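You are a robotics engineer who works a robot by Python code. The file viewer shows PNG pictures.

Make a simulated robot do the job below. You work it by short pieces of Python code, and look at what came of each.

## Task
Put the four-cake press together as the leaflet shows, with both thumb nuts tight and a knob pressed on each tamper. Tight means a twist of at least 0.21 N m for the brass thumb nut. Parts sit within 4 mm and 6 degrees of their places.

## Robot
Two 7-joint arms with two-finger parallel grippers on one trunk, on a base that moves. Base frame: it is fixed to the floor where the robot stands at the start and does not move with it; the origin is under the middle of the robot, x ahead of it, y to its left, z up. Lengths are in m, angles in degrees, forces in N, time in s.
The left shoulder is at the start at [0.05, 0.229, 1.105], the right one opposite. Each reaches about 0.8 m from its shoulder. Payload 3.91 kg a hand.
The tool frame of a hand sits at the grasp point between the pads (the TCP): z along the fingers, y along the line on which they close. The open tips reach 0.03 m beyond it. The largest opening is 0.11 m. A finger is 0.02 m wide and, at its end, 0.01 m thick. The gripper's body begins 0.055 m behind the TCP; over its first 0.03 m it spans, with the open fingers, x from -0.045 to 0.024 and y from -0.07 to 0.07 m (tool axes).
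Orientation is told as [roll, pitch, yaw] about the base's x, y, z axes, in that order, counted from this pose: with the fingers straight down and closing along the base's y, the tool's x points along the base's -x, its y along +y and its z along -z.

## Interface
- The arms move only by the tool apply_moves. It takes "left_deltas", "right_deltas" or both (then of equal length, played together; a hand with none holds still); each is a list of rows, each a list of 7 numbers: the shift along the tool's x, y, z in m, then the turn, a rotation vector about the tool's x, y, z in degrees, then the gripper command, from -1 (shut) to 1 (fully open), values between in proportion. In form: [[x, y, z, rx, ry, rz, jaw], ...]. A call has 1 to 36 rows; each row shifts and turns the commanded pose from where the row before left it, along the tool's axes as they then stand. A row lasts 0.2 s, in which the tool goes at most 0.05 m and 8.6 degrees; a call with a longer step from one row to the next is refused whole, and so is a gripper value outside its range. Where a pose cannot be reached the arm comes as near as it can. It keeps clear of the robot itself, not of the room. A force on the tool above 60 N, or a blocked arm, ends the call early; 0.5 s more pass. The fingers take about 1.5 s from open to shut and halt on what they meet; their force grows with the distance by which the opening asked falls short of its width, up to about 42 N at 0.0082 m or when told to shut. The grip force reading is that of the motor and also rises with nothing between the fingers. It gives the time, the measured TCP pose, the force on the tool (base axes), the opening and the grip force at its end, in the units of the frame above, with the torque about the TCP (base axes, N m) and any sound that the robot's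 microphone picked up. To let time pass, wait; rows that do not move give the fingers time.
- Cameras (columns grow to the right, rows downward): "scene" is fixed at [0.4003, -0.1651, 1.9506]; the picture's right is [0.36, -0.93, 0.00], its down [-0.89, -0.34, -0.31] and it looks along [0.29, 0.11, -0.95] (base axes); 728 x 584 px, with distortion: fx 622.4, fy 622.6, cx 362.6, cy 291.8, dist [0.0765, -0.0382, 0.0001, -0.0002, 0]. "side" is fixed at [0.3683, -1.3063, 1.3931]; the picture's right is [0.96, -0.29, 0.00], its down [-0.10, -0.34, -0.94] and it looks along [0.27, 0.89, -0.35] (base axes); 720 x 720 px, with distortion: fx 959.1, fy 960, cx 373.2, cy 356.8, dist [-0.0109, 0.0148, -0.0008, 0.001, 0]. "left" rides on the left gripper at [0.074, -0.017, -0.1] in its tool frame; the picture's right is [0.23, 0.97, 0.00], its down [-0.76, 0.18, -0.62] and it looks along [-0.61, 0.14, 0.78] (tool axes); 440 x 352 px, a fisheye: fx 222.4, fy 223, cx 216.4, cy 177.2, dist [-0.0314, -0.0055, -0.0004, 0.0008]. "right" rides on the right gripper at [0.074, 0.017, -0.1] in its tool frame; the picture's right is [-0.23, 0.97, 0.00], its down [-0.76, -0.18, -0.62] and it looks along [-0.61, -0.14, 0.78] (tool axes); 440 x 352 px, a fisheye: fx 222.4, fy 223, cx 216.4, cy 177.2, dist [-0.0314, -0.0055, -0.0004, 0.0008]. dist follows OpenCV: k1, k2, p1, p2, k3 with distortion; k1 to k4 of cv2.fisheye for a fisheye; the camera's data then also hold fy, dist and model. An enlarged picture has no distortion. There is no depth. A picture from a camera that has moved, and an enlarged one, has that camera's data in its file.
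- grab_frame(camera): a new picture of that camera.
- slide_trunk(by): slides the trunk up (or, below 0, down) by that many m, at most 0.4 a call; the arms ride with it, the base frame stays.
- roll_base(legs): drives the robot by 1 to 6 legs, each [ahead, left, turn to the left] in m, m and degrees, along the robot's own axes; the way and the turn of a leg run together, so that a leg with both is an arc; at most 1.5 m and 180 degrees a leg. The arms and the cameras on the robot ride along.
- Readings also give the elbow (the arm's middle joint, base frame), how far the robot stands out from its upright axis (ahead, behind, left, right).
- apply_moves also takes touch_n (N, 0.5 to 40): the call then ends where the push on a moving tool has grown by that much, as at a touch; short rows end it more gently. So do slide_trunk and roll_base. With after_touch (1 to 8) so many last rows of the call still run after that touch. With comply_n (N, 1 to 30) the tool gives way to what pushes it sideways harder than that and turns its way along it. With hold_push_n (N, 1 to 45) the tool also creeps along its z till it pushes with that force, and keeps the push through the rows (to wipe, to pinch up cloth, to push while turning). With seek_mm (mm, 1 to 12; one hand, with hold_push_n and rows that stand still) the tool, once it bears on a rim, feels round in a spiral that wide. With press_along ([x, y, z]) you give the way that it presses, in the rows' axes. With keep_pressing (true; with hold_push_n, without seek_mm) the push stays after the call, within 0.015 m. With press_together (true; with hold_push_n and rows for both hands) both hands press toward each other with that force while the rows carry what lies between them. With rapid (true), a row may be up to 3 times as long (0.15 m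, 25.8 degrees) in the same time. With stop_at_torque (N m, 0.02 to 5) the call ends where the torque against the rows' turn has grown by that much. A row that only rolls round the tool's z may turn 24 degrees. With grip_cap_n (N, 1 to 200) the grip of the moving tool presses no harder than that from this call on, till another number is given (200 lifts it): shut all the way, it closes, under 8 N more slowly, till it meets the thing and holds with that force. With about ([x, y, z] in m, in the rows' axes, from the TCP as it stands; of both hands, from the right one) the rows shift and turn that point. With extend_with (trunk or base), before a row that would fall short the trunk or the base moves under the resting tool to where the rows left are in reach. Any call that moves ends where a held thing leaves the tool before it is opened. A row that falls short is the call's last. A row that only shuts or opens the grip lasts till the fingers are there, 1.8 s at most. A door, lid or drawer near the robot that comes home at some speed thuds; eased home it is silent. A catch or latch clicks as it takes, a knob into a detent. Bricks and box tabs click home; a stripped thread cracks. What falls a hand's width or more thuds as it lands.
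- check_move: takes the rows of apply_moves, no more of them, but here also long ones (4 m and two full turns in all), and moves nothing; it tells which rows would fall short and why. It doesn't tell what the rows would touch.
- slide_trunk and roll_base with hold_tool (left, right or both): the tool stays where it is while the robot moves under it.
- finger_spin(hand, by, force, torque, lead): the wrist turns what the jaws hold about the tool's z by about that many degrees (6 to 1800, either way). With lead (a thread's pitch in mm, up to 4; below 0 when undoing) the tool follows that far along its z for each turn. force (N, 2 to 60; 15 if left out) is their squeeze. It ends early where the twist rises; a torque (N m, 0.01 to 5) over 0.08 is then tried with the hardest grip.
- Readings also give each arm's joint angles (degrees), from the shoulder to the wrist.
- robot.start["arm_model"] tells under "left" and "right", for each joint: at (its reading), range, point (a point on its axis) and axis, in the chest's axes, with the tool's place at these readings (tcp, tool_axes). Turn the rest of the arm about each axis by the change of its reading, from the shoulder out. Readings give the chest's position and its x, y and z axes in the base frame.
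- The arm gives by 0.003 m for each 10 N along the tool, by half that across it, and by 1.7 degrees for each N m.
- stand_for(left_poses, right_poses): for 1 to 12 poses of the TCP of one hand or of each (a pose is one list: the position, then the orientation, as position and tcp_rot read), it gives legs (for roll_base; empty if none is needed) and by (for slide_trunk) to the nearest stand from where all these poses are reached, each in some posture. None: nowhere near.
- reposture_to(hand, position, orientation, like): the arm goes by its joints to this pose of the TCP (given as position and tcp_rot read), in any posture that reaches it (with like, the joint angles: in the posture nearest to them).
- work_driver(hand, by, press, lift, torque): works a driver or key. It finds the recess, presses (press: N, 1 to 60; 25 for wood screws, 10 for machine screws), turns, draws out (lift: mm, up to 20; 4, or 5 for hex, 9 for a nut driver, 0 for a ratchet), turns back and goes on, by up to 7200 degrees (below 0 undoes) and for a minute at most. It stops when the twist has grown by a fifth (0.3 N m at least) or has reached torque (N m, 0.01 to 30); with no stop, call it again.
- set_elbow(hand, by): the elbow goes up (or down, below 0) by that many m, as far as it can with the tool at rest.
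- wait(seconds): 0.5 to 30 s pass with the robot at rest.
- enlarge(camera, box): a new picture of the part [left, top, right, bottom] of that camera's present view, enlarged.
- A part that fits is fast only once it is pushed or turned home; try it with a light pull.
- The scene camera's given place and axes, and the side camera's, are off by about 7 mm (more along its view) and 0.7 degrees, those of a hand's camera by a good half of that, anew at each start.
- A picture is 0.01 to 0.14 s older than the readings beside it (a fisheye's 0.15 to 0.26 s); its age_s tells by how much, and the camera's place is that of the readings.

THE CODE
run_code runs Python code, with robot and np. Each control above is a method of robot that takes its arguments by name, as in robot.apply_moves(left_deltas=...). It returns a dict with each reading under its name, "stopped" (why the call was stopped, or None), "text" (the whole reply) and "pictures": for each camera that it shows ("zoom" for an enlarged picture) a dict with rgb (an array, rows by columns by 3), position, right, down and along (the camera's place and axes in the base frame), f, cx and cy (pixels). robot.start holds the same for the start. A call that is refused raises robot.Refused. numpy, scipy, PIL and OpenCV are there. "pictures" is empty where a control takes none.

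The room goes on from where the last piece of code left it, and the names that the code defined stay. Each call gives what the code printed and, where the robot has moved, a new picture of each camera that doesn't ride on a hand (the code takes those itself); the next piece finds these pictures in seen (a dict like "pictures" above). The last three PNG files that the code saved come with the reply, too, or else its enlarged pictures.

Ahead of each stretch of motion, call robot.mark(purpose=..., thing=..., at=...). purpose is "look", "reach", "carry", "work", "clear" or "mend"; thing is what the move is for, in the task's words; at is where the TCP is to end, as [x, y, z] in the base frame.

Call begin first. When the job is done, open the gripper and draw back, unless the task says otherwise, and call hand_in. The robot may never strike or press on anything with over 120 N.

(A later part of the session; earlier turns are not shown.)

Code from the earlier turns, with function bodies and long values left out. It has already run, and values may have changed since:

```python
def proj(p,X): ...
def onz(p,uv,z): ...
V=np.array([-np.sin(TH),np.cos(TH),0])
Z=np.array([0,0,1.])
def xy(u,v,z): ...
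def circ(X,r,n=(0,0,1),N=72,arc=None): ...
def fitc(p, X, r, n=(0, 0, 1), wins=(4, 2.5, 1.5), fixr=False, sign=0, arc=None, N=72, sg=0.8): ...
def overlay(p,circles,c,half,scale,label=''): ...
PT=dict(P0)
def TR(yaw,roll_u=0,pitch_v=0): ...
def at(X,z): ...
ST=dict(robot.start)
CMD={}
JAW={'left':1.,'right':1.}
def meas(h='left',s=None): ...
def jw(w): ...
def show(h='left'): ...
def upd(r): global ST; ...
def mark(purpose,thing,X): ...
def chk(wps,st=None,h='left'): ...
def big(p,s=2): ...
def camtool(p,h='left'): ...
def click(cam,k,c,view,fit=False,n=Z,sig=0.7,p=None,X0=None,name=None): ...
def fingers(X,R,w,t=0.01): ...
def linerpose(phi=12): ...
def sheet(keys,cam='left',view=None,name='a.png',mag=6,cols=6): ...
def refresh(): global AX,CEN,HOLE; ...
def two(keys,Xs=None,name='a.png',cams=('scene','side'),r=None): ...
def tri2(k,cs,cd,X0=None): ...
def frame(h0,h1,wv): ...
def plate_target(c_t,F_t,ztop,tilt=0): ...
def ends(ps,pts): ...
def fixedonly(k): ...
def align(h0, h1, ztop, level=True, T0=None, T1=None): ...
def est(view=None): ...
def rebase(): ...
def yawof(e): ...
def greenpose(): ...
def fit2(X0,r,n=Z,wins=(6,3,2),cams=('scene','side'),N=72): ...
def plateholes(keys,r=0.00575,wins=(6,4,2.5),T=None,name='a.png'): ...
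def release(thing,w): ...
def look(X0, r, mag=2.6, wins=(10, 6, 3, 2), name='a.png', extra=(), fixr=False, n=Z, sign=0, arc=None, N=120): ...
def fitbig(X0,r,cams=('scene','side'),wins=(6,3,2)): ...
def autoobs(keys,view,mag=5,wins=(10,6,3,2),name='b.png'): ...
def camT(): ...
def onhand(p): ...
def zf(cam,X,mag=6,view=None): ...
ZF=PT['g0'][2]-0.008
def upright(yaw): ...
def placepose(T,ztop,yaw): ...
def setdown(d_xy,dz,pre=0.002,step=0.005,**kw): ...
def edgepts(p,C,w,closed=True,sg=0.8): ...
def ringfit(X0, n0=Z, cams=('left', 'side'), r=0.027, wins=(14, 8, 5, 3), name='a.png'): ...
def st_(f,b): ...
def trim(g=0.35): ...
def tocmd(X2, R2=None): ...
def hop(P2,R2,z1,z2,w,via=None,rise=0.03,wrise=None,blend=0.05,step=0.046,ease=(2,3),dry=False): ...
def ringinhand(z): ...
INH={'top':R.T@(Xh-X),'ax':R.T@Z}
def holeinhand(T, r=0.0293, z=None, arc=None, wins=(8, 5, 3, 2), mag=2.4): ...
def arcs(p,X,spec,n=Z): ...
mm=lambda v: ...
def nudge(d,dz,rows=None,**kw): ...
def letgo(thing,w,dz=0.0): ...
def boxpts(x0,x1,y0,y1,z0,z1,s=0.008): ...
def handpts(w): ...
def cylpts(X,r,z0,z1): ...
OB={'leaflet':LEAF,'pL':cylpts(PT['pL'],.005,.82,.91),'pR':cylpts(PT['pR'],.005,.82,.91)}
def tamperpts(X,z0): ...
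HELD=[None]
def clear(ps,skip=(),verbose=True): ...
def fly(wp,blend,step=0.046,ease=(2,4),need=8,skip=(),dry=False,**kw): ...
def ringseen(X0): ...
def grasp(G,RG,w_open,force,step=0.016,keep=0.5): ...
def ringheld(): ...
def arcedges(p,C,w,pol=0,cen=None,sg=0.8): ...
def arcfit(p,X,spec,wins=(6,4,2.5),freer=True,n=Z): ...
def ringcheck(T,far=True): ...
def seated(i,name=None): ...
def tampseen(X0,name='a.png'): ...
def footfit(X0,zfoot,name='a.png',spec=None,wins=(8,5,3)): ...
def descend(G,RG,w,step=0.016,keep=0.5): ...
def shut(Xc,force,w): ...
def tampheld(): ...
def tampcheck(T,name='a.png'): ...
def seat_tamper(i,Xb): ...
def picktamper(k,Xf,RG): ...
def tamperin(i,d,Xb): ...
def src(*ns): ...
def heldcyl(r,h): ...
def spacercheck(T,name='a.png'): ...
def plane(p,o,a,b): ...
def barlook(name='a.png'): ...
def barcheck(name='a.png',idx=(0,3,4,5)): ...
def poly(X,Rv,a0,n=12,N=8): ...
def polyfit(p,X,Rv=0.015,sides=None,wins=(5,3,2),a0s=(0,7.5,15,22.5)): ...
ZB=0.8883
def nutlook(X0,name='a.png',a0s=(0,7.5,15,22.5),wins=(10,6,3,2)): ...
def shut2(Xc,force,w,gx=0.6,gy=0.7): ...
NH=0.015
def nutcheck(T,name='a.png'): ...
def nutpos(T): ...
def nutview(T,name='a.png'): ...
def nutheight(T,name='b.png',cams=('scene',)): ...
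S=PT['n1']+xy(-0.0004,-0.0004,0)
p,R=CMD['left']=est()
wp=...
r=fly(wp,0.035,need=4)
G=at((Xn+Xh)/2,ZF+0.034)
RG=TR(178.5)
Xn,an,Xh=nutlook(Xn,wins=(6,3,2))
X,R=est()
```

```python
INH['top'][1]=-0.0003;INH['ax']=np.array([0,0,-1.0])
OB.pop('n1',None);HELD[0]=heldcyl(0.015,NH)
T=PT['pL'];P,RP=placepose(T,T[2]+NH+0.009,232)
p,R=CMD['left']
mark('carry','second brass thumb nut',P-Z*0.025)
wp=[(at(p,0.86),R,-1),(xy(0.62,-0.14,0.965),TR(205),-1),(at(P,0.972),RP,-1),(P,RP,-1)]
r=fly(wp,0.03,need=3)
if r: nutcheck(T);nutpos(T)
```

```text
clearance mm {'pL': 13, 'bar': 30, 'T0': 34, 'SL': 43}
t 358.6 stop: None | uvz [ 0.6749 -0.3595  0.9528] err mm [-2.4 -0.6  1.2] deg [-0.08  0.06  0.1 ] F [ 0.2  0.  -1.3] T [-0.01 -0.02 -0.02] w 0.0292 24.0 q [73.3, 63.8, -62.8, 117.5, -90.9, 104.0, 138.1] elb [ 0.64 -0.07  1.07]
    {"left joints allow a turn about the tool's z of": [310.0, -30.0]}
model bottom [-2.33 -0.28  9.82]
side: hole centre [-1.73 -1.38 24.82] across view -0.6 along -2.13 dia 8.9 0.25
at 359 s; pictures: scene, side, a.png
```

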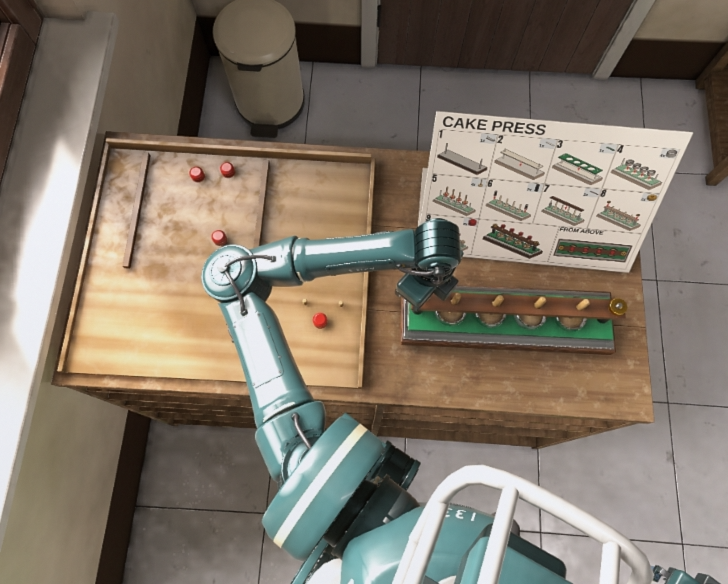

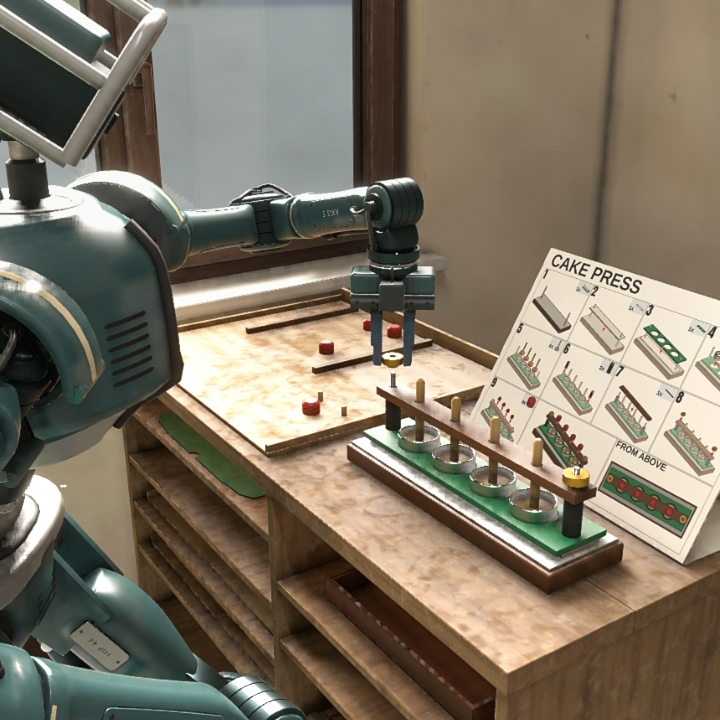

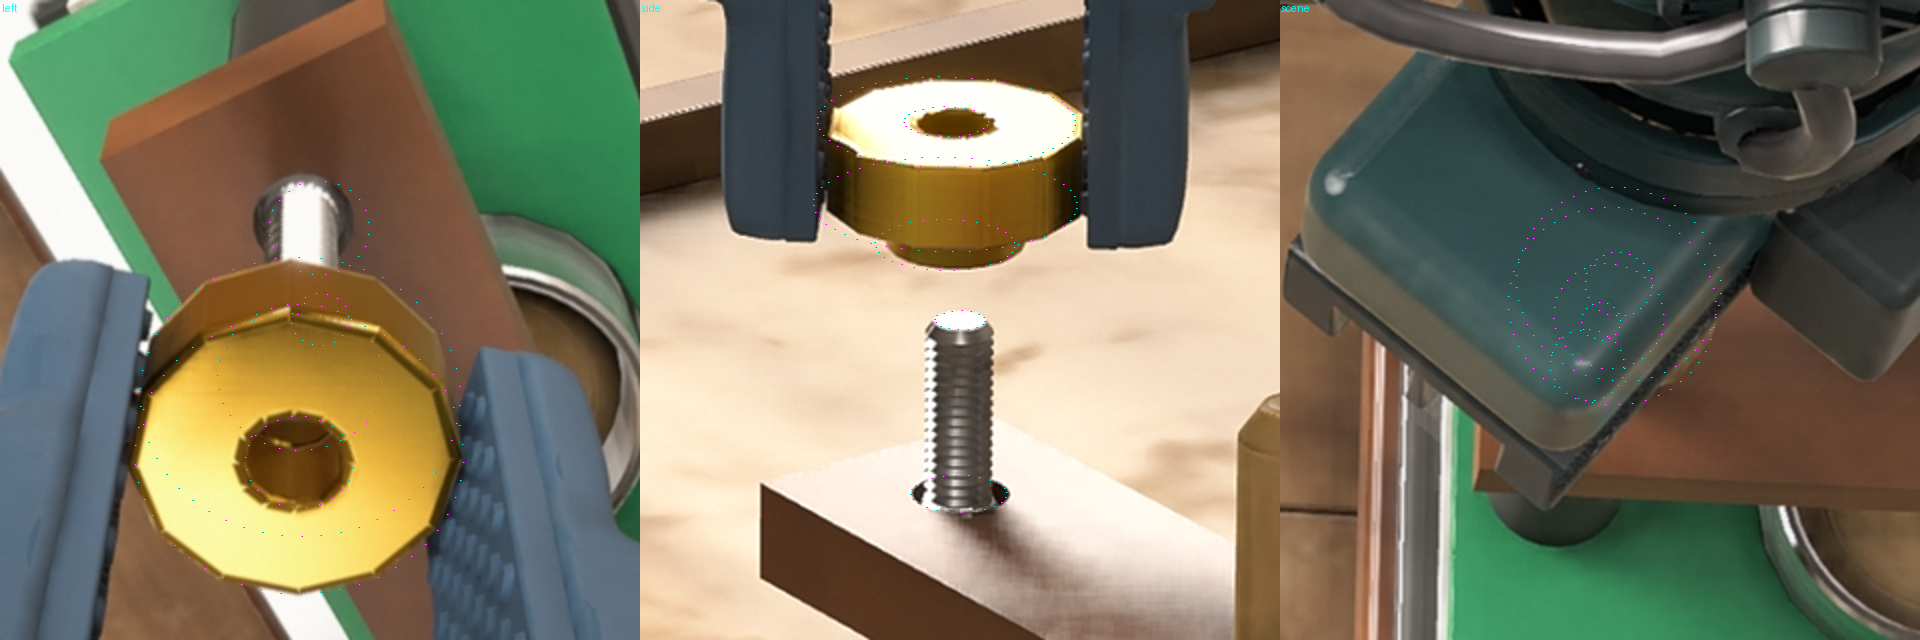

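```python
nudge(xy(0.0008,0.0008,0),-0.0075,rows=[(1,0.45),(1,1)])
nutcheck(T);nutpos(T)
```

```text
t 359.5 stop: None | uvz [ 0.6763 -0.3575  0.9459] err mm [-1.8  0.7  1.8] deg [-0.08  0.06  0.1 ] F [ 0.2 -0.1 -0.6] T [-0.03 -0.   -0.01] w 0.0292 24.1 q [72.4, 64.3, -63.2, 117.6, -91.7, 103.0, 137.5] elb [ 0.63 -0.07  1.07]
    {"left joints allow a turn about the tool's z of": [310.0, -30.0]}
model bottom [-0.81  1.37  2.75]
side: hole centre [-0.54  0.27 17.75] across view -0.6 along -0.09 dia 9.0 0.23
at 359 s; pictures: scene, side, a.png
```

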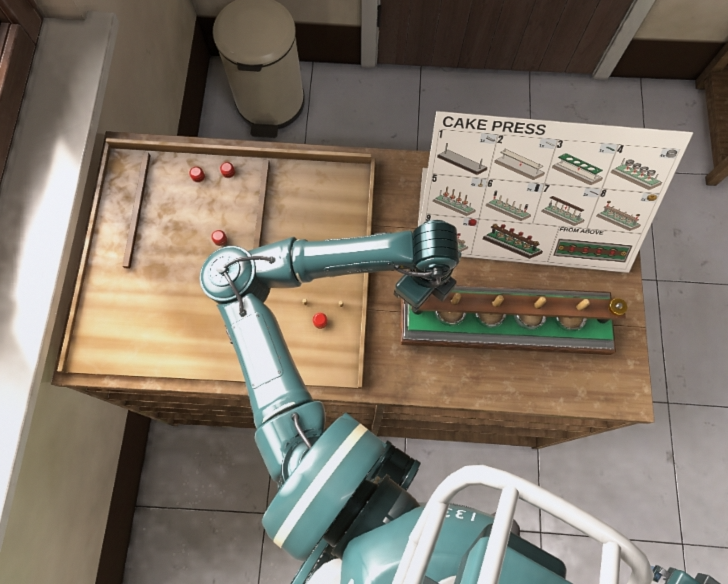

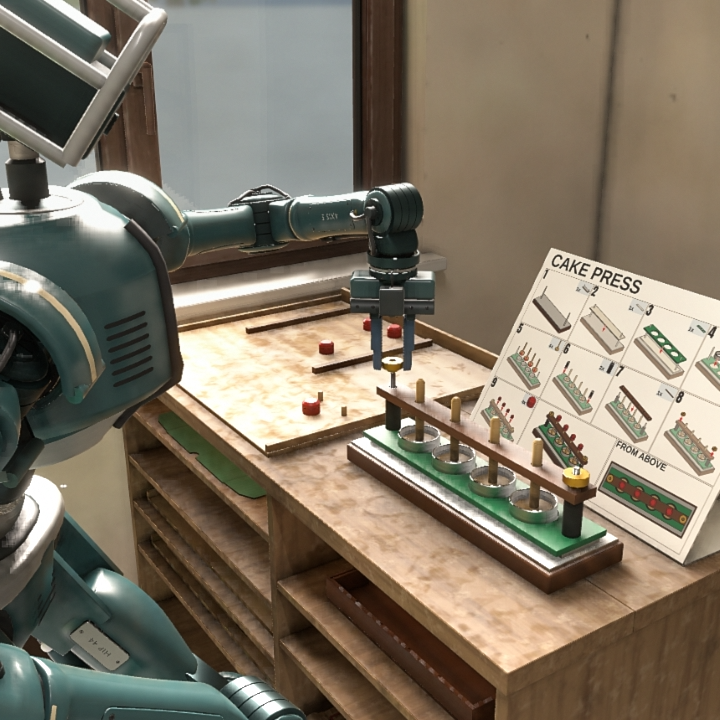

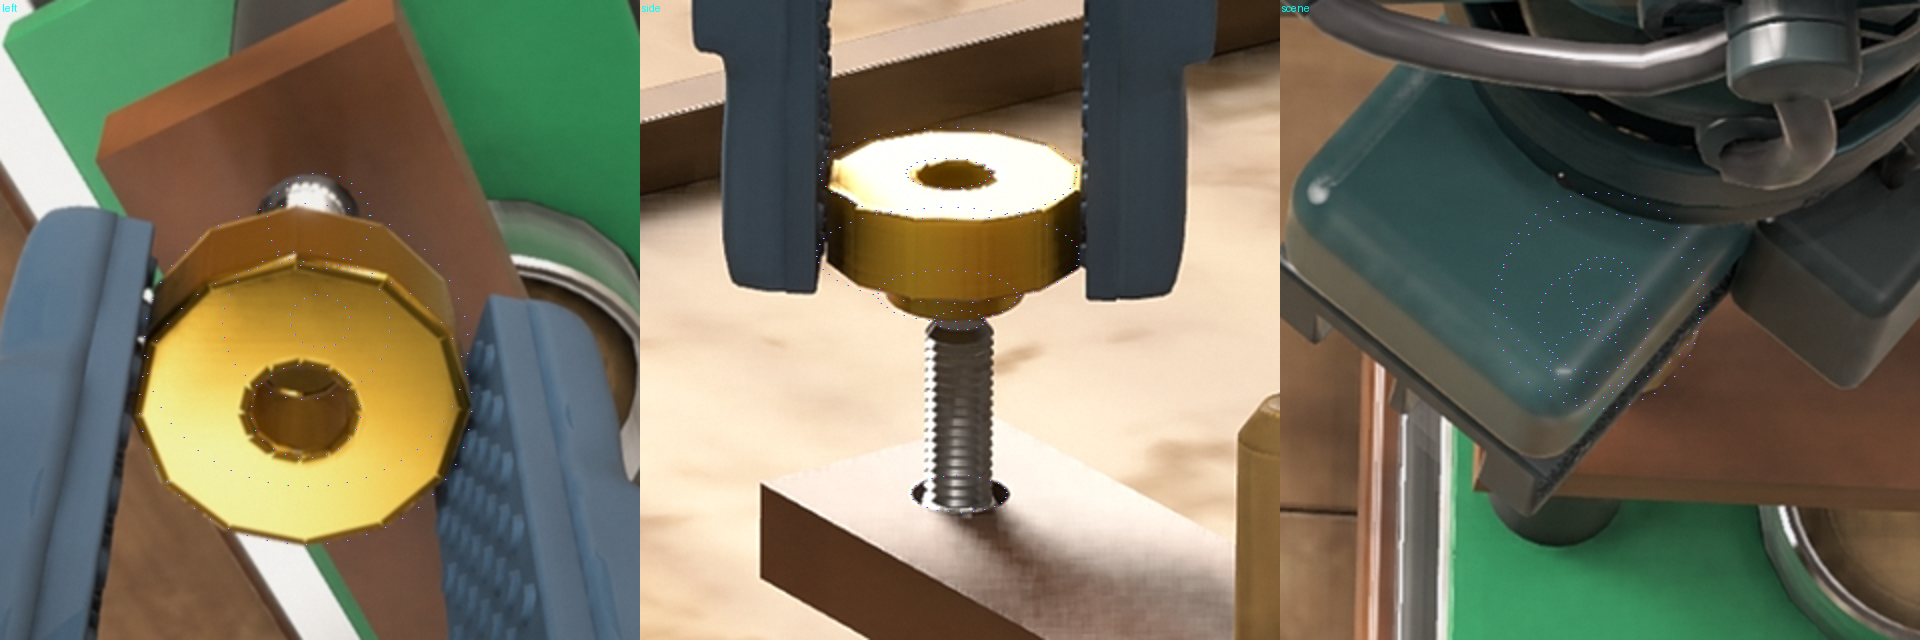

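```python
nudge(xy(0.0001,-0.0003,0),-0.0175,rows=[(1,0.1),(1,0.3),(1,0.65),(1,1)],touch_n=3)
nutcheck(T);nutpos(T)
```

```text
t 360.9 stop: stopped in row 4 (left hand): the force on the tool changed by as much as was asked; the commanded pose now lies on the row's line, as far along as the tool got | uvz [ 0.6763 -0.3589  0.9359] err mm [0. 0. 0.] deg [0. 0. 0.] F [ 0.1 -0.9 -1.1] T [-0.01  0.01 -0.01] w 0.0292 24.4 q [71.1, 64.4, -63.7, 117.6, -92.9, 101.7, 137.3] elb [ 0.64 -0.06  1.06]
    {"left joints allow a turn about the tool's z of": [310.0, -30.0], 'stopped in row 4 (left hand)': "the force on the tool changed by as much as was asked; the commanded pose now lies on the row's line, as far along as the tool got"}
model bottom [-0.51  0.81 -7.12]
side: hole centre [-1.25 -1.48  7.88] across view -0.16 along -1.93 dia 9.0 0.26
at 361 s; pictures: scene, side, a.png
```

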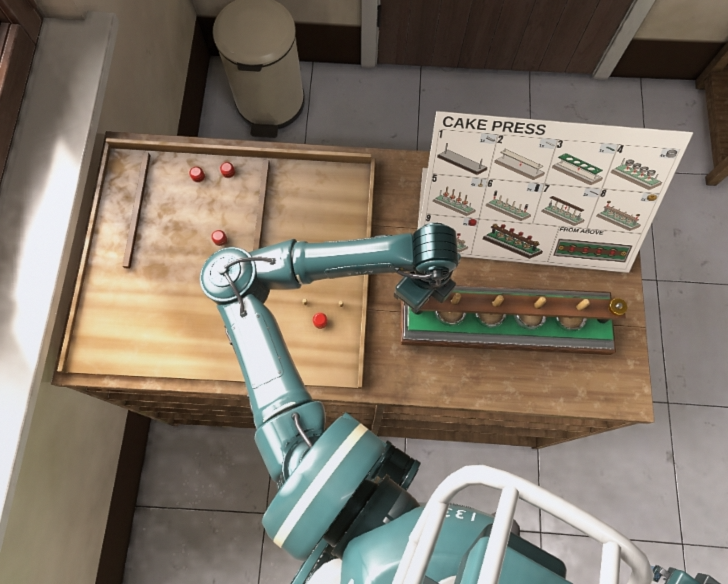

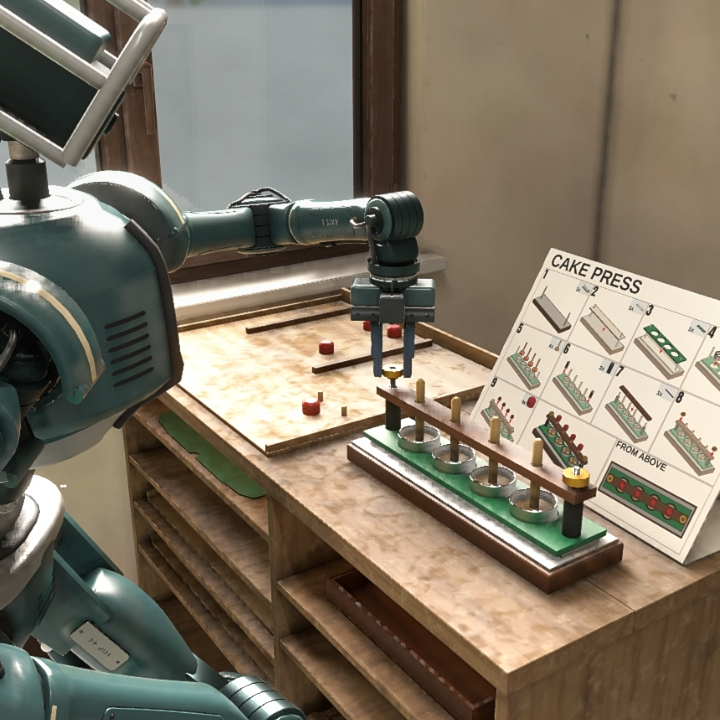

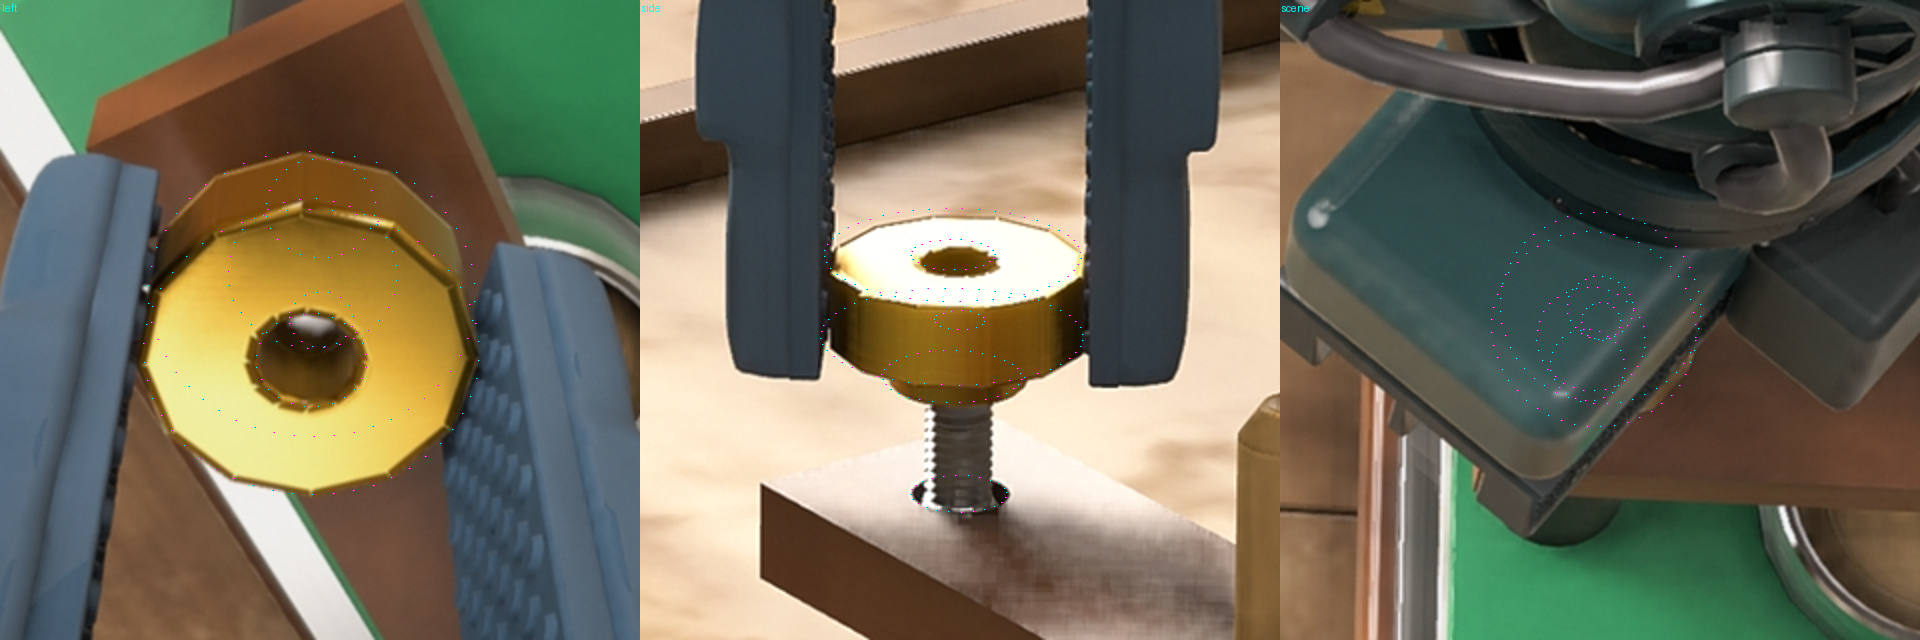

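```python
X,R=est();z0=X[2]
mark('work','second brass thumb nut',X-Z*0.010)
rows=[[0,0,0,0,0,0,-1]]*2+[[0,0,0,0,0,a,-1] for a in [12]+[23]*12+[12]]
t=robot.check_move(left_deltas=rows)['text'];print(t)
if 'every row' in t:
    r=robot.apply_moves(left_deltas=rows,hold_push_n=4,stop_at_torque=0.12);upd(r);CMD['left']=meas('left');show()
    X,R=est();print('sank mm',(z0-X[2])*1e3)
    nutcheck(T);nutpos(T);print(ST['text'][-200:])
```

```text
every row is in reach
t 364.9 stop: None | uvz [ 0.6763 -0.3585  0.9252] err mm [0. 0. 0.] deg [0. 0. 0.] F [-2.3 -5.4  3.2] T [-0.12  0.04  0.05] w 0.0292 24.9 q [69.0, 64.5, -63.2, 117.5, -94.1, 100.5, -163.1] elb [ 0.63 -0.07  1.06]
    {"left joints allow a turn about the tool's z of": [10.0, -330.0]}
sank mm 10.160809766714518
model bottom [ -0.81  -0.16 -17.27]
side: hole centre [-0.68 -0.96 -2.28] across view 0.0 along -1.18 dia 9.3 0.46
g: [0.2877, -0.3008, -17.3]
stands out: [0.447, 0.295, 0.57, 0.597]
chest position: [0.2904, -0.2987, 1.1046]
chest axes: [[0.9553, -0.2955, 0.0002], [0.2955, 0.9553, 0.0006], [-0.0004, -0.0005, 1.0]]
at 365 s; pictures: scene, side, a.png
```

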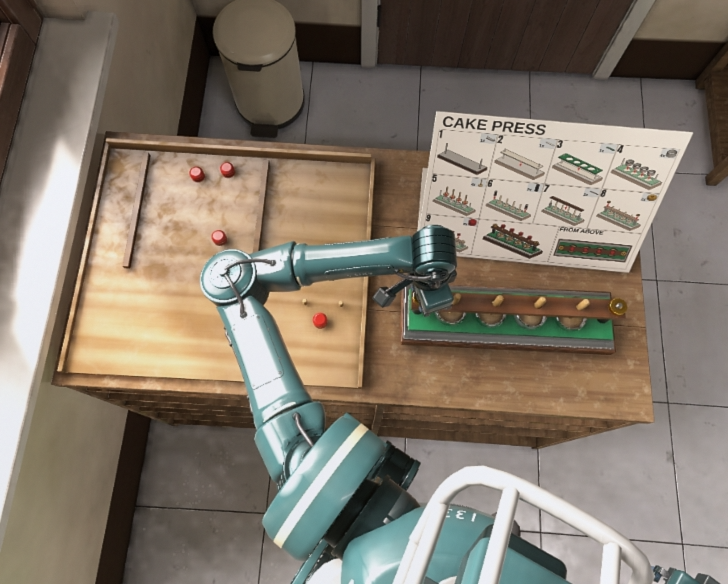

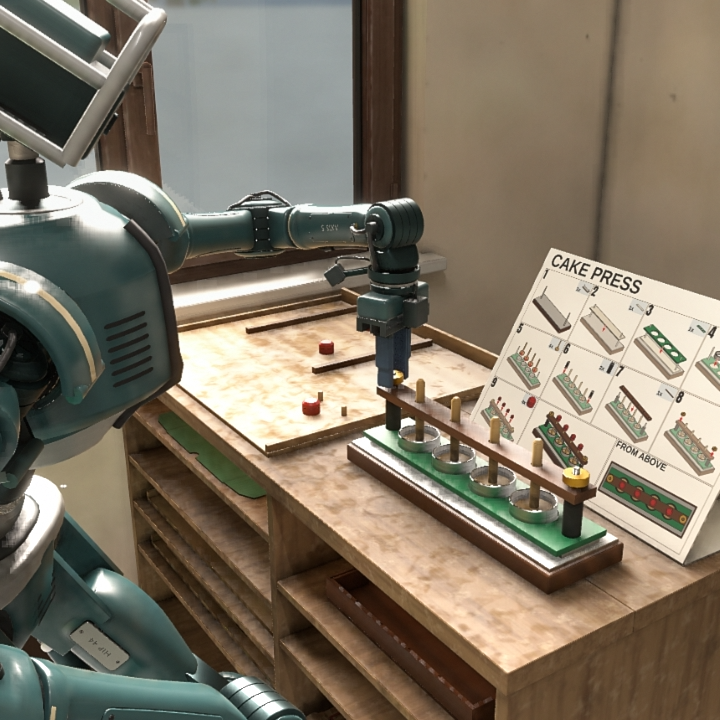

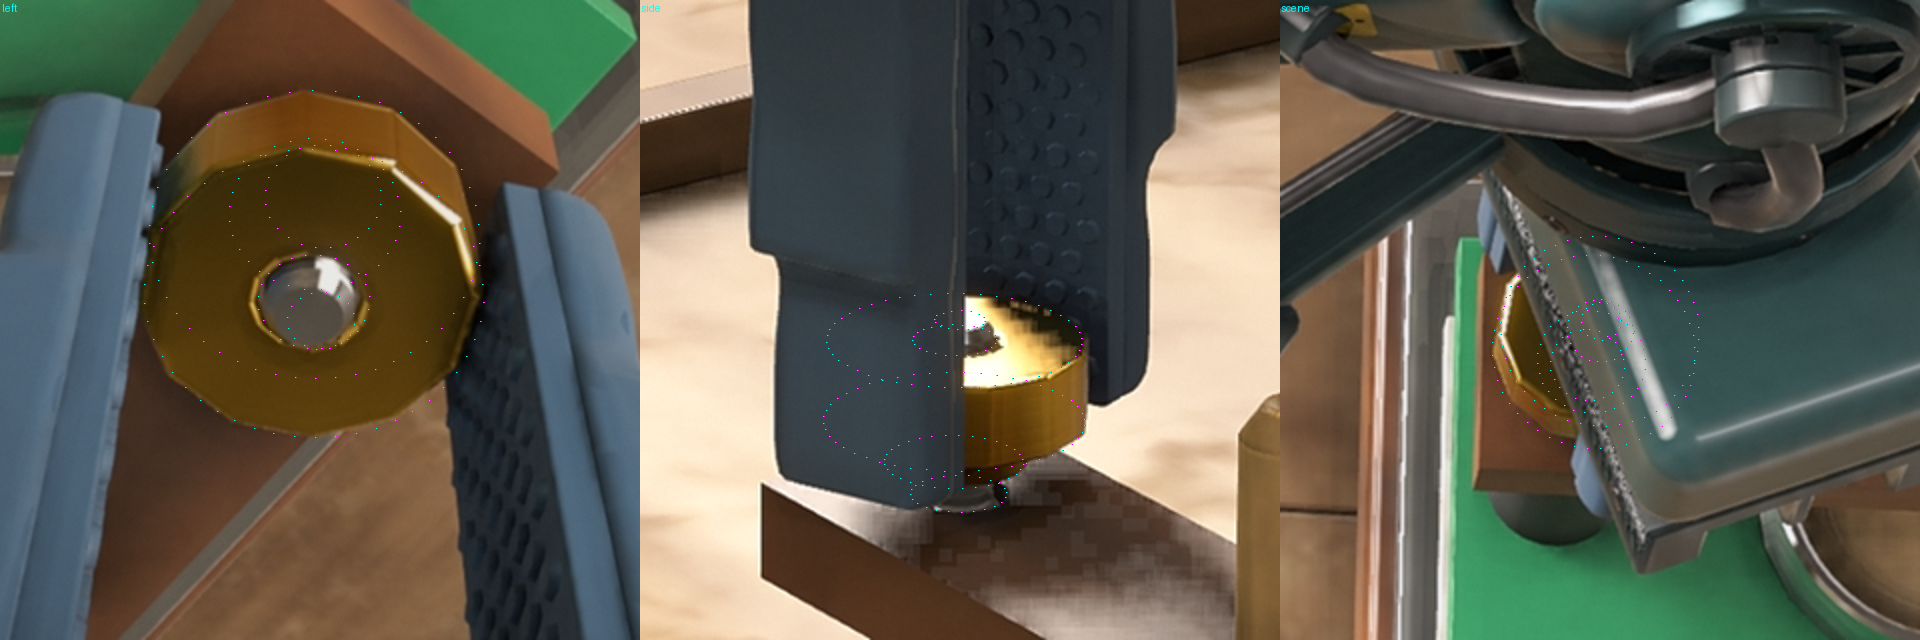

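```python
def stroke(shift=np.zeros(3),ang=300):
    X,R=est();s=R.T@shift;o=jw(0.040);n=int(np.ceil((ang-16)/24));a=(ang-16)/n
    back=[[0,0,0,0,0,0,o],[*s,0,0,-8,o]]+[[0,0,0,0,0,-a,o]]*n+[[0,0,0,0,0,-8,o],[0,0,0,0,0,0,-1]]
    r=robot.apply_moves(left_deltas=back,grip_cap_n=15);upd(r);CMD['left']=meas('left');JAW['left']=-1;show()
    if r['stopped'] or not 0.026<ST['left_grip_width']<0.031: return False
    l=ang/360*0.00125/2
    fw=[[0,0,l,0,0,8,-1]]+[[0,0,0,0,0,a,-1]]*n+[[0,0,l,0,0,8,-1]]
    r=robot.apply_moves(left_deltas=fw,stop_at_torque=0.14);upd(r);CMD['left']=meas('left');show()
    return not r['stopped']
X,R=est();mark('work','second brass thumb nut',at(T,X[2]-0.003))
ok=stroke(xy(-0.0002,-0.0005,0.0018))
nutcheck(T);X,R=est();print('tips over bar',(X[2]-0.03-ZB)*1e3)
```

```text
t 370.1 stop: None | uvz [ 0.6772 -0.3597  0.9255] err mm [0. 0. 0.] deg [0. 0. 0.] F [-0.8 -0.4  0. ] T [-0.01  0.01  0.01] w 0.0281 12.5 q [62.9, 63.0, -56.0, 117.8, -96.5, 103.7, 136.6] elb [ 0.63 -0.07  1.05]
    {"left joints allow a turn about the tool's z of": [310.0, -30.0]}
t 373.2 stop: None | uvz [ 0.6782 -0.3567  0.9244] err mm [0. 0. 0.] deg [0. 0. 0.] F [-3.6  0.2  0.1] T [-0.05  0.15  0.  ] w 0.0273 12.7 q [67.2, 63.9, -61.4, 117.5, -94.9, 101.7, -163.2] elb [ 0.63 -0.07  1.06]
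    {"left joints allow a turn about the tool's z of": [10.0, -330.0]}
model bottom [ -0.74   1.58 -18.56]
tips over bar 5.780000040647493
at 373 s; pictures: scene, side, a.png
```

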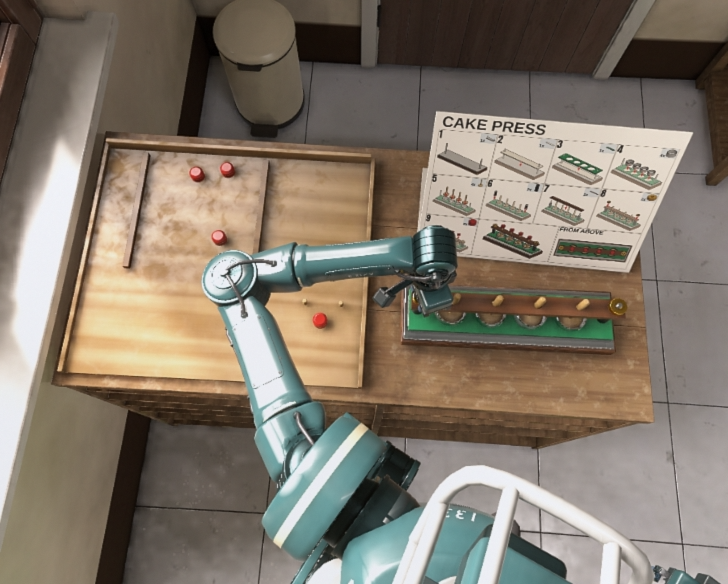

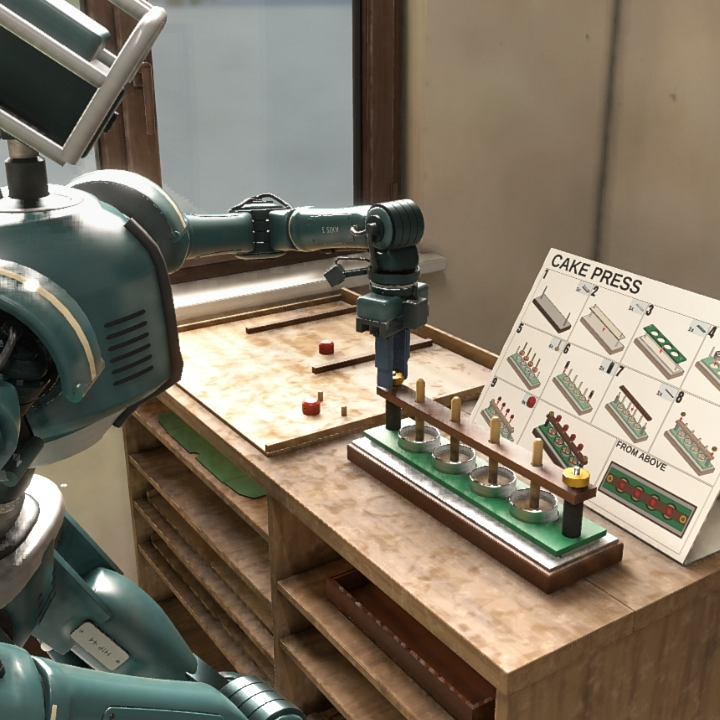

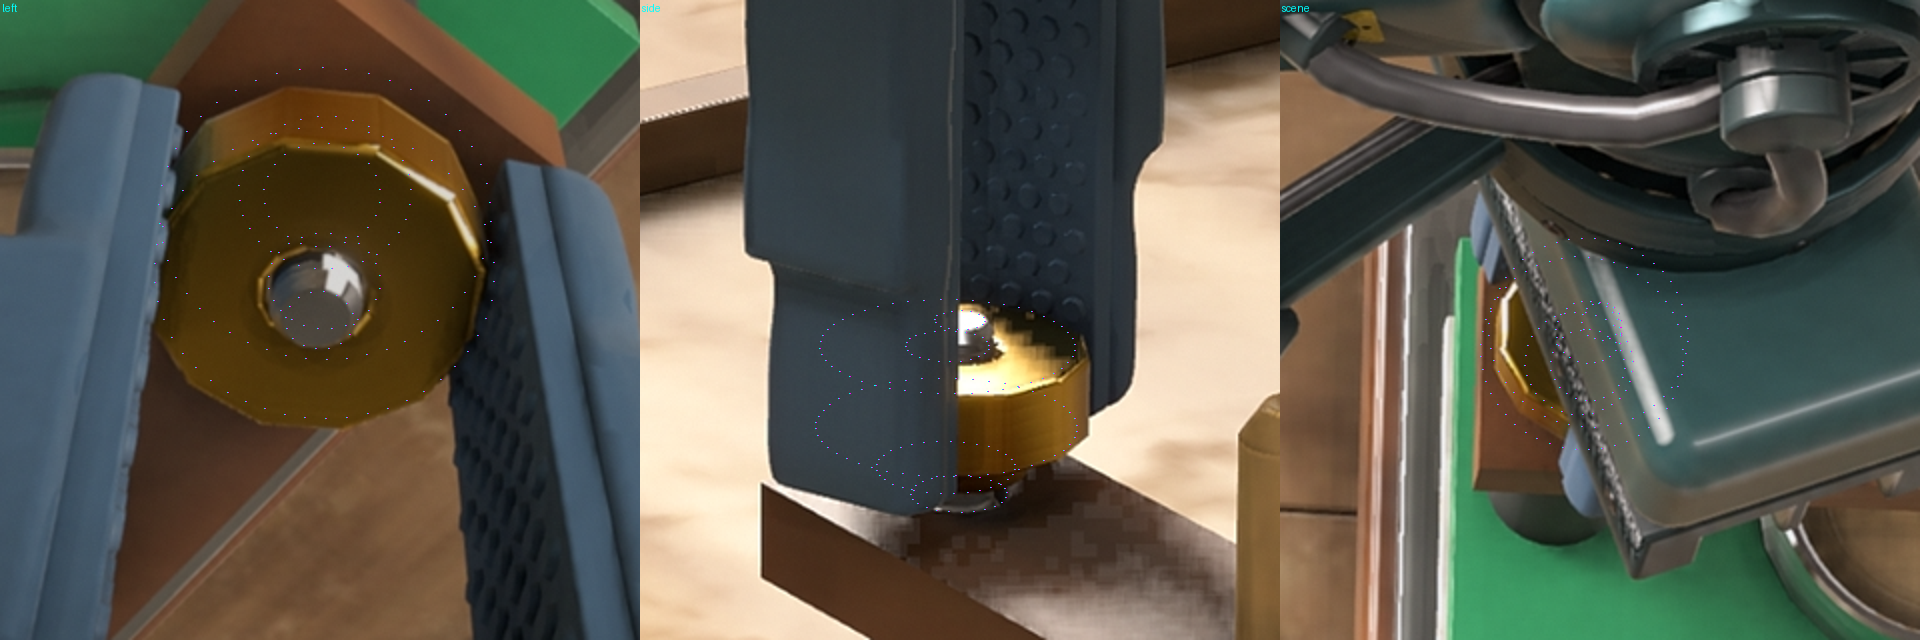

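```python
ok=stroke(xy(-0.0001,0,0.0012))
if ok: ok=stroke()
nutcheck(T);X,R=est();print('tips over bar',(X[2]-0.03-ZB)*1e3)
```

```text
t 378.0 stop: None | uvz [ 0.6771 -0.3578  0.9269] err mm [0. 0. 0.] deg [0. 0. 0.] F [-0.5 -0.  -0.3] T [-0.02 -0.02  0.  ] w 0.0292 12.2 q [64.0, 63.1, -57.0, 117.8, -95.9, 103.5, 137.0] elb [ 0.63 -0.07  1.05]
    {"left joints allow a turn about the tool's z of": [310.0, -30.0]}
t 381.4 stop: None | uvz [ 0.6772 -0.3584  0.9248] err mm [0. 0. 0.] deg [0. 0. 0.] F [-2.2 -5.3 -1.3] T [-0.13 -0.04  0.03] w 0.0292 12.6 q [68.5, 64.4, -62.8, 117.7, -94.5, 100.7, -163.2] elb [ 0.63 -0.06  1.06]
    {"left joints allow a turn about the tool's z of": [10.0, -330.0]}
t 386.6 stop: None | uvz [ 0.6767 -0.3572  0.9252] err mm [0. 0. 0.] deg [0. 0. 0.] F [-0.6 -0.   0.2] T [0.04 0.02 0.02] w 0.0293 12.1 q [62.5, 62.9, -55.7, 117.5, -96.5, 103.9, 136.7] elb [ 0.63 -0.07  1.05]
    {"left joints allow a turn about the tool's z of": [310.0, -30.0]}
t 389.8 stop: None | uvz [ 0.6776 -0.3593  0.9231] err mm [0. 0. 0.] deg [0. 0. 0.] F [-0.1 -2.9 -0.7] T [ 0.04 -0.02  0.03] w 0.0276 12.5 q [66.9, 64.1, -61.2, 117.6, -95.1, 101.1, -163.2] elb [ 0.63 -0.07  1.06]
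    {"left joints allow a turn about the tool's z of": [10.0, -330.0]}
model bottom [ -0.59  -1.03 -18.67]
tips over bar 5.67651334783148
at 390 s; pictures: scene, side, a.png
```

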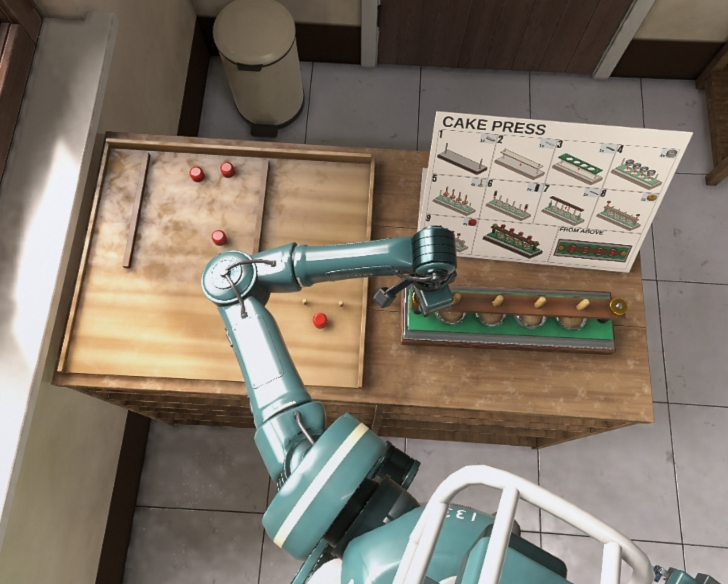

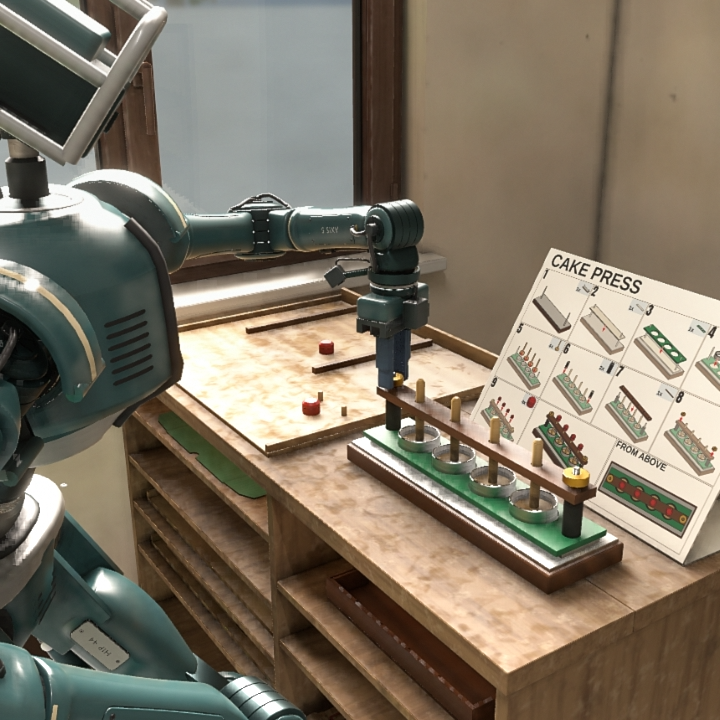

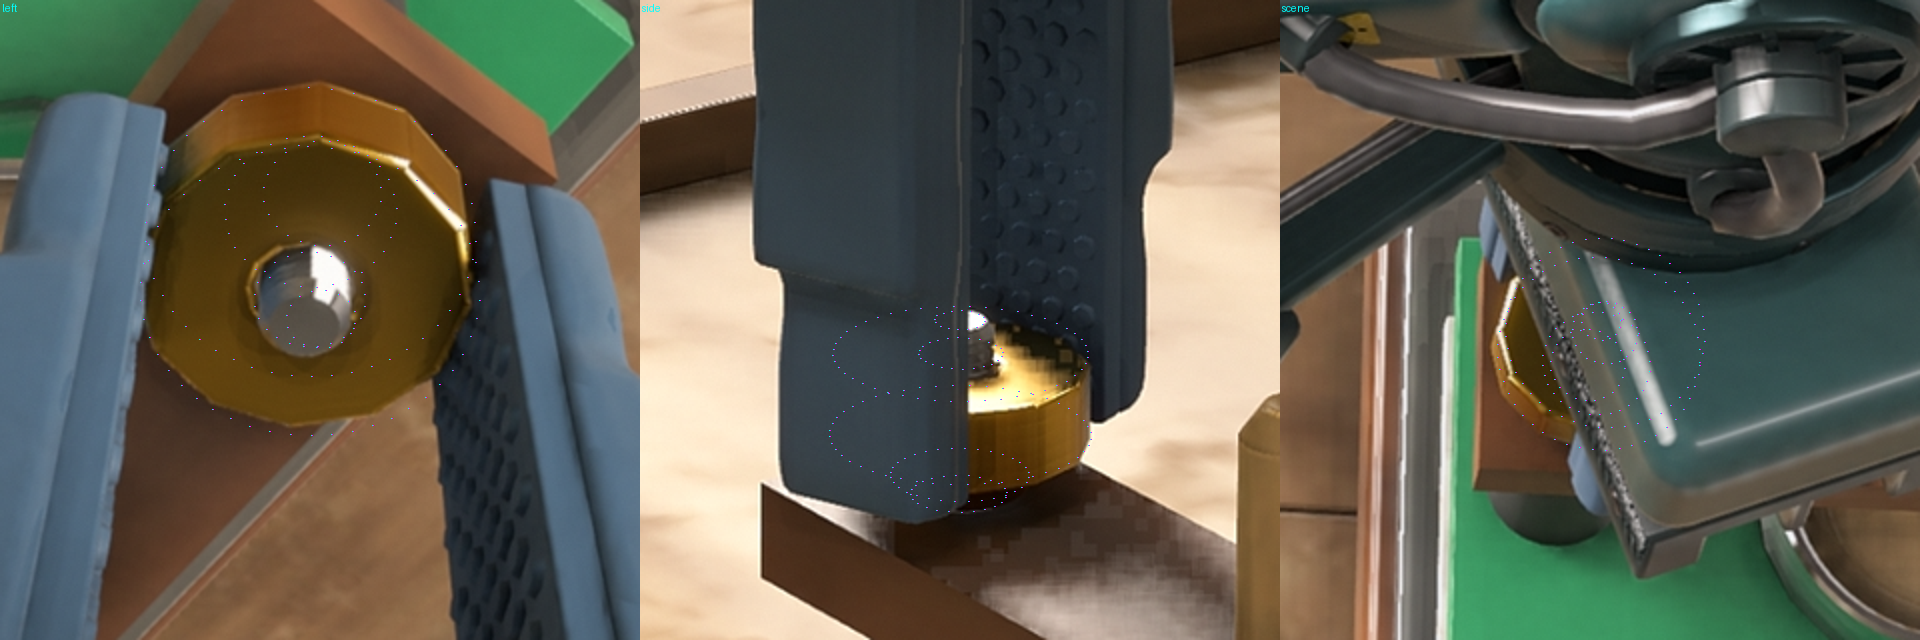

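```python
o_=jw(0.040)
X,R=est();mark('work','second brass thumb nut',at(T,X[2]-0.0012))
r=robot.apply_moves(left_deltas=[[0,0,0,0,0,0,o_],[0,0,0,0,0,-12,o_]]+[[0,0,0,0,0,-24,o_]]*9+[[0,0,0,0,0,-12,o_]],grip_cap_n=200);upd(r);CMD['left']=meas('left');show()
nutheight(T,cams=('side',),name='a.png')
r=robot.finger_spin(hand='left',by=900,force=15,torque=0.32,lead=1.25);upd(r);CMD['left']=meas('left');JAW['left']=jw(ST['left_grip_width']);show()
print(r['text'][-200:])
nutheight(T,cams=('side',));X,R=est();print('tips over bar',(X[2]-0.03-ZB)*1e3)
```

```text
t 393.0 stop: None | uvz [ 0.6775 -0.3589  0.9241] err mm [0. 0. 0.] deg [0. 0. 0.] F [0.5 0.2 0.4] T [0.02 0.   0.02] w 0.0403 0.1 q [63.2, 63.1, -56.7, 117.7, -96.4, 103.1, 76.6] elb [ 0.63 -0.07  1.04]
    {"left joints allow a turn about the tool's z of": [250.0, -90.0]}
side top above seated 0.87 miss 0.12 dia 29.79 angle 1.5 7.4
t 440.8 stop: the twist at the wrist rose to the torque asked for | uvz [ 0.6767 -0.3578  0.9223] err mm [0. 0. 0.] deg [0. 0. 0.] F [ 0.5 -0.1 -0.8] T [-0.02  0.01  0.03] w 0.0448 0.0 q [58.7, 61.5, -51.3, 117.8, -98.3, 105.8, -33.3] elb [ 0.63 -0.07  1.03]
    {'left_mean force': [-0.18, 0.14, 0.22], 'right_mean force': [-0.3, -0.03, -0.02], 'fingers rolled': 457.0, 'strokes': 6}
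on: [0.2907, -0.3003, 1.1067]
chest axes: [[0.9554, -0.2955, 0.0], [0.2955, 0.9554, 0.0], [0.0, 0.0, 1.0]]
fingers rolled: 457.0
strokes: 6
stopped: the twist at the wrist rose to the torque asked for
side top above seated -0.94 miss 0.01 dia 28.95 angle 12.1 7.5
tips over bar 4.262546265137335
at 441 s; pictures: scene, side, a.png, b.png
```

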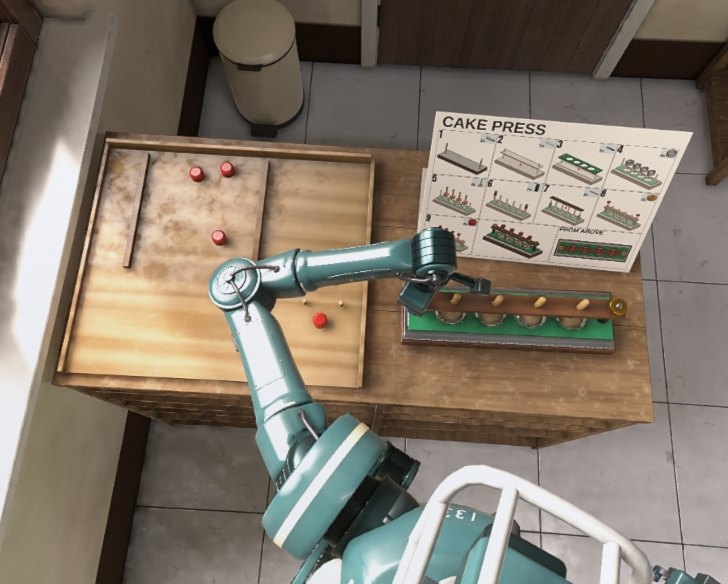

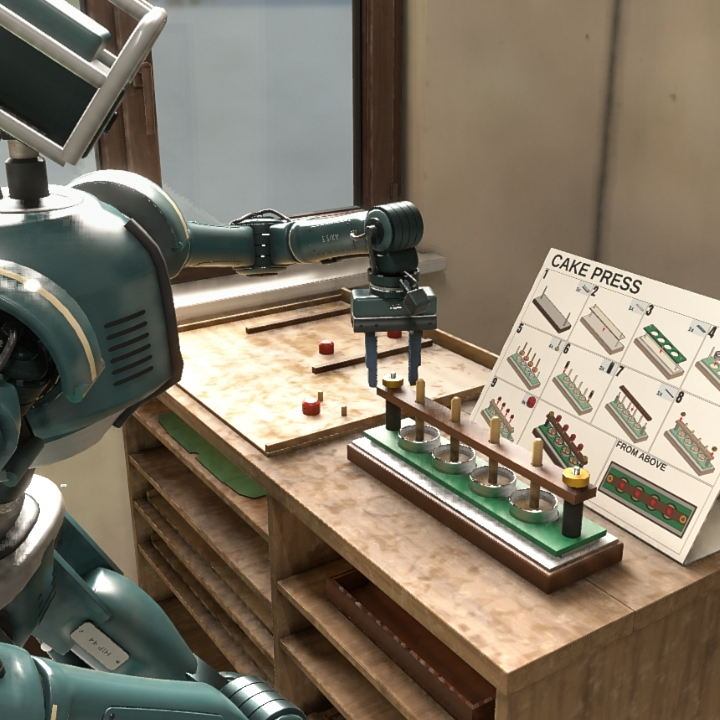

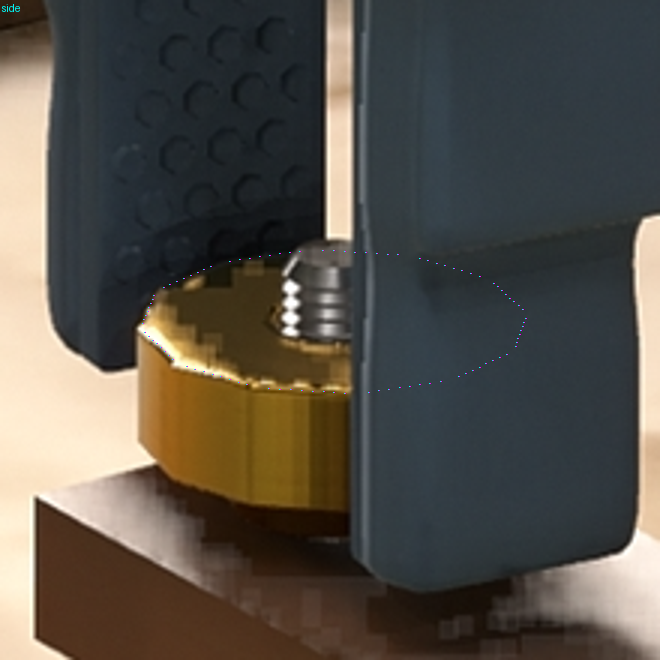

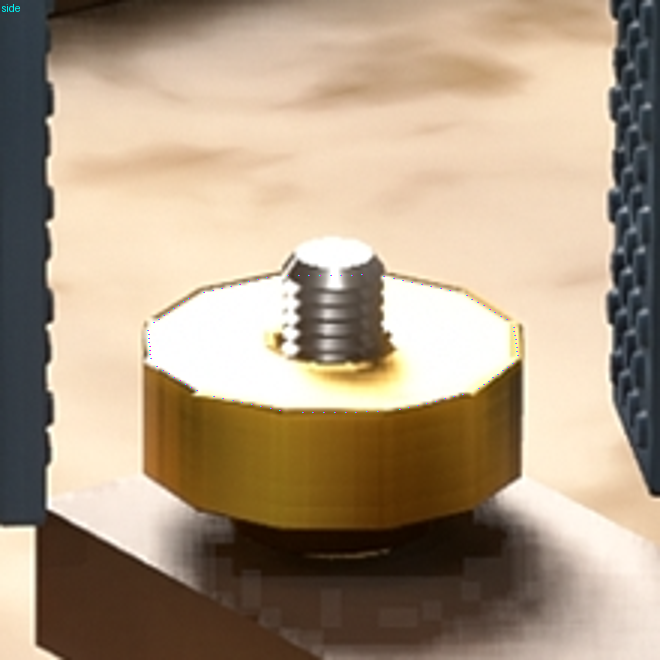

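```python
HELD[0]=None;OB['NL']=cylpts(PT['pL'],0.015,ZB+0.004,ZB+NH)
KH=0.021
S=PT['k1'];RG=TR(95);G=at(S,ZF+0.0335)
p,R=CMD['left']=est();JAW['left']=jw(0.045)
wp=[(at(p,0.972),R,jw(0.045)),(at(G,0.94)-V*0.04,TR(88),jw(0.045)),(G+Z*0.06,RG,jw(0.045)),(G+Z*0.029,RG,jw(0.045))]
mark('reach','first red knob',G)
r=fly(wp,0.03,need=4)
def knoblook(X0,name='a.png'):
    p=zf('left',X0,4);Xh,rr,e=fitc(p,X0,0.0095,Z,wins=(10,6,3,2));Xh=onz(p,proj(p,Xh)[0],X0[2]);print('knob top',mm(Xh-X0),round(rr*2000,2),round(e,2))
    if name: overlay(p,[circ(Xh,rr),circ(Xh-Z*0.005,0.014),circ(Xh-Z*KH,0.014)],(220,220),220,2).save(name)
    return Xh
if r:
    Xk=knoblook(S)
    p=zf('side',S);overlay(p,[circ(S,0.0095),circ(S-Z*0.005,0.014),circ(S-Z*KH,0.014)],proj(p,S)[0],110,3).save('b.png')
```

```text
clearance mm {'NL': 7, 'bar': 9, 'k1': 14, 'pL': 17, 'peg1': 21, 'SL': 24, 'peg2': 29, 'T0': 38}
t 443.2 stop: None | uvz [ 0.6526 -0.1751  0.8498] err mm [-0.   0.4 -0.8] deg [0.09 0.11 0.  ] F [ 0.  -0.9 -1. ] T [-0.01  0.02  0.02] w 0.0448 0.0 q [49.1, 103.2, -69.1, 128.4, -95.3, 69.7, -22.9] elb [0.5  0.06 1.14]
    {"left joints allow a turn about the tool's z of": [150.0, -190.0]}
knob top [ 1.37 -0.69  0.  ] 18.46 0.16
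at 443 s; pictures: scene, side, a.png, b.png
```

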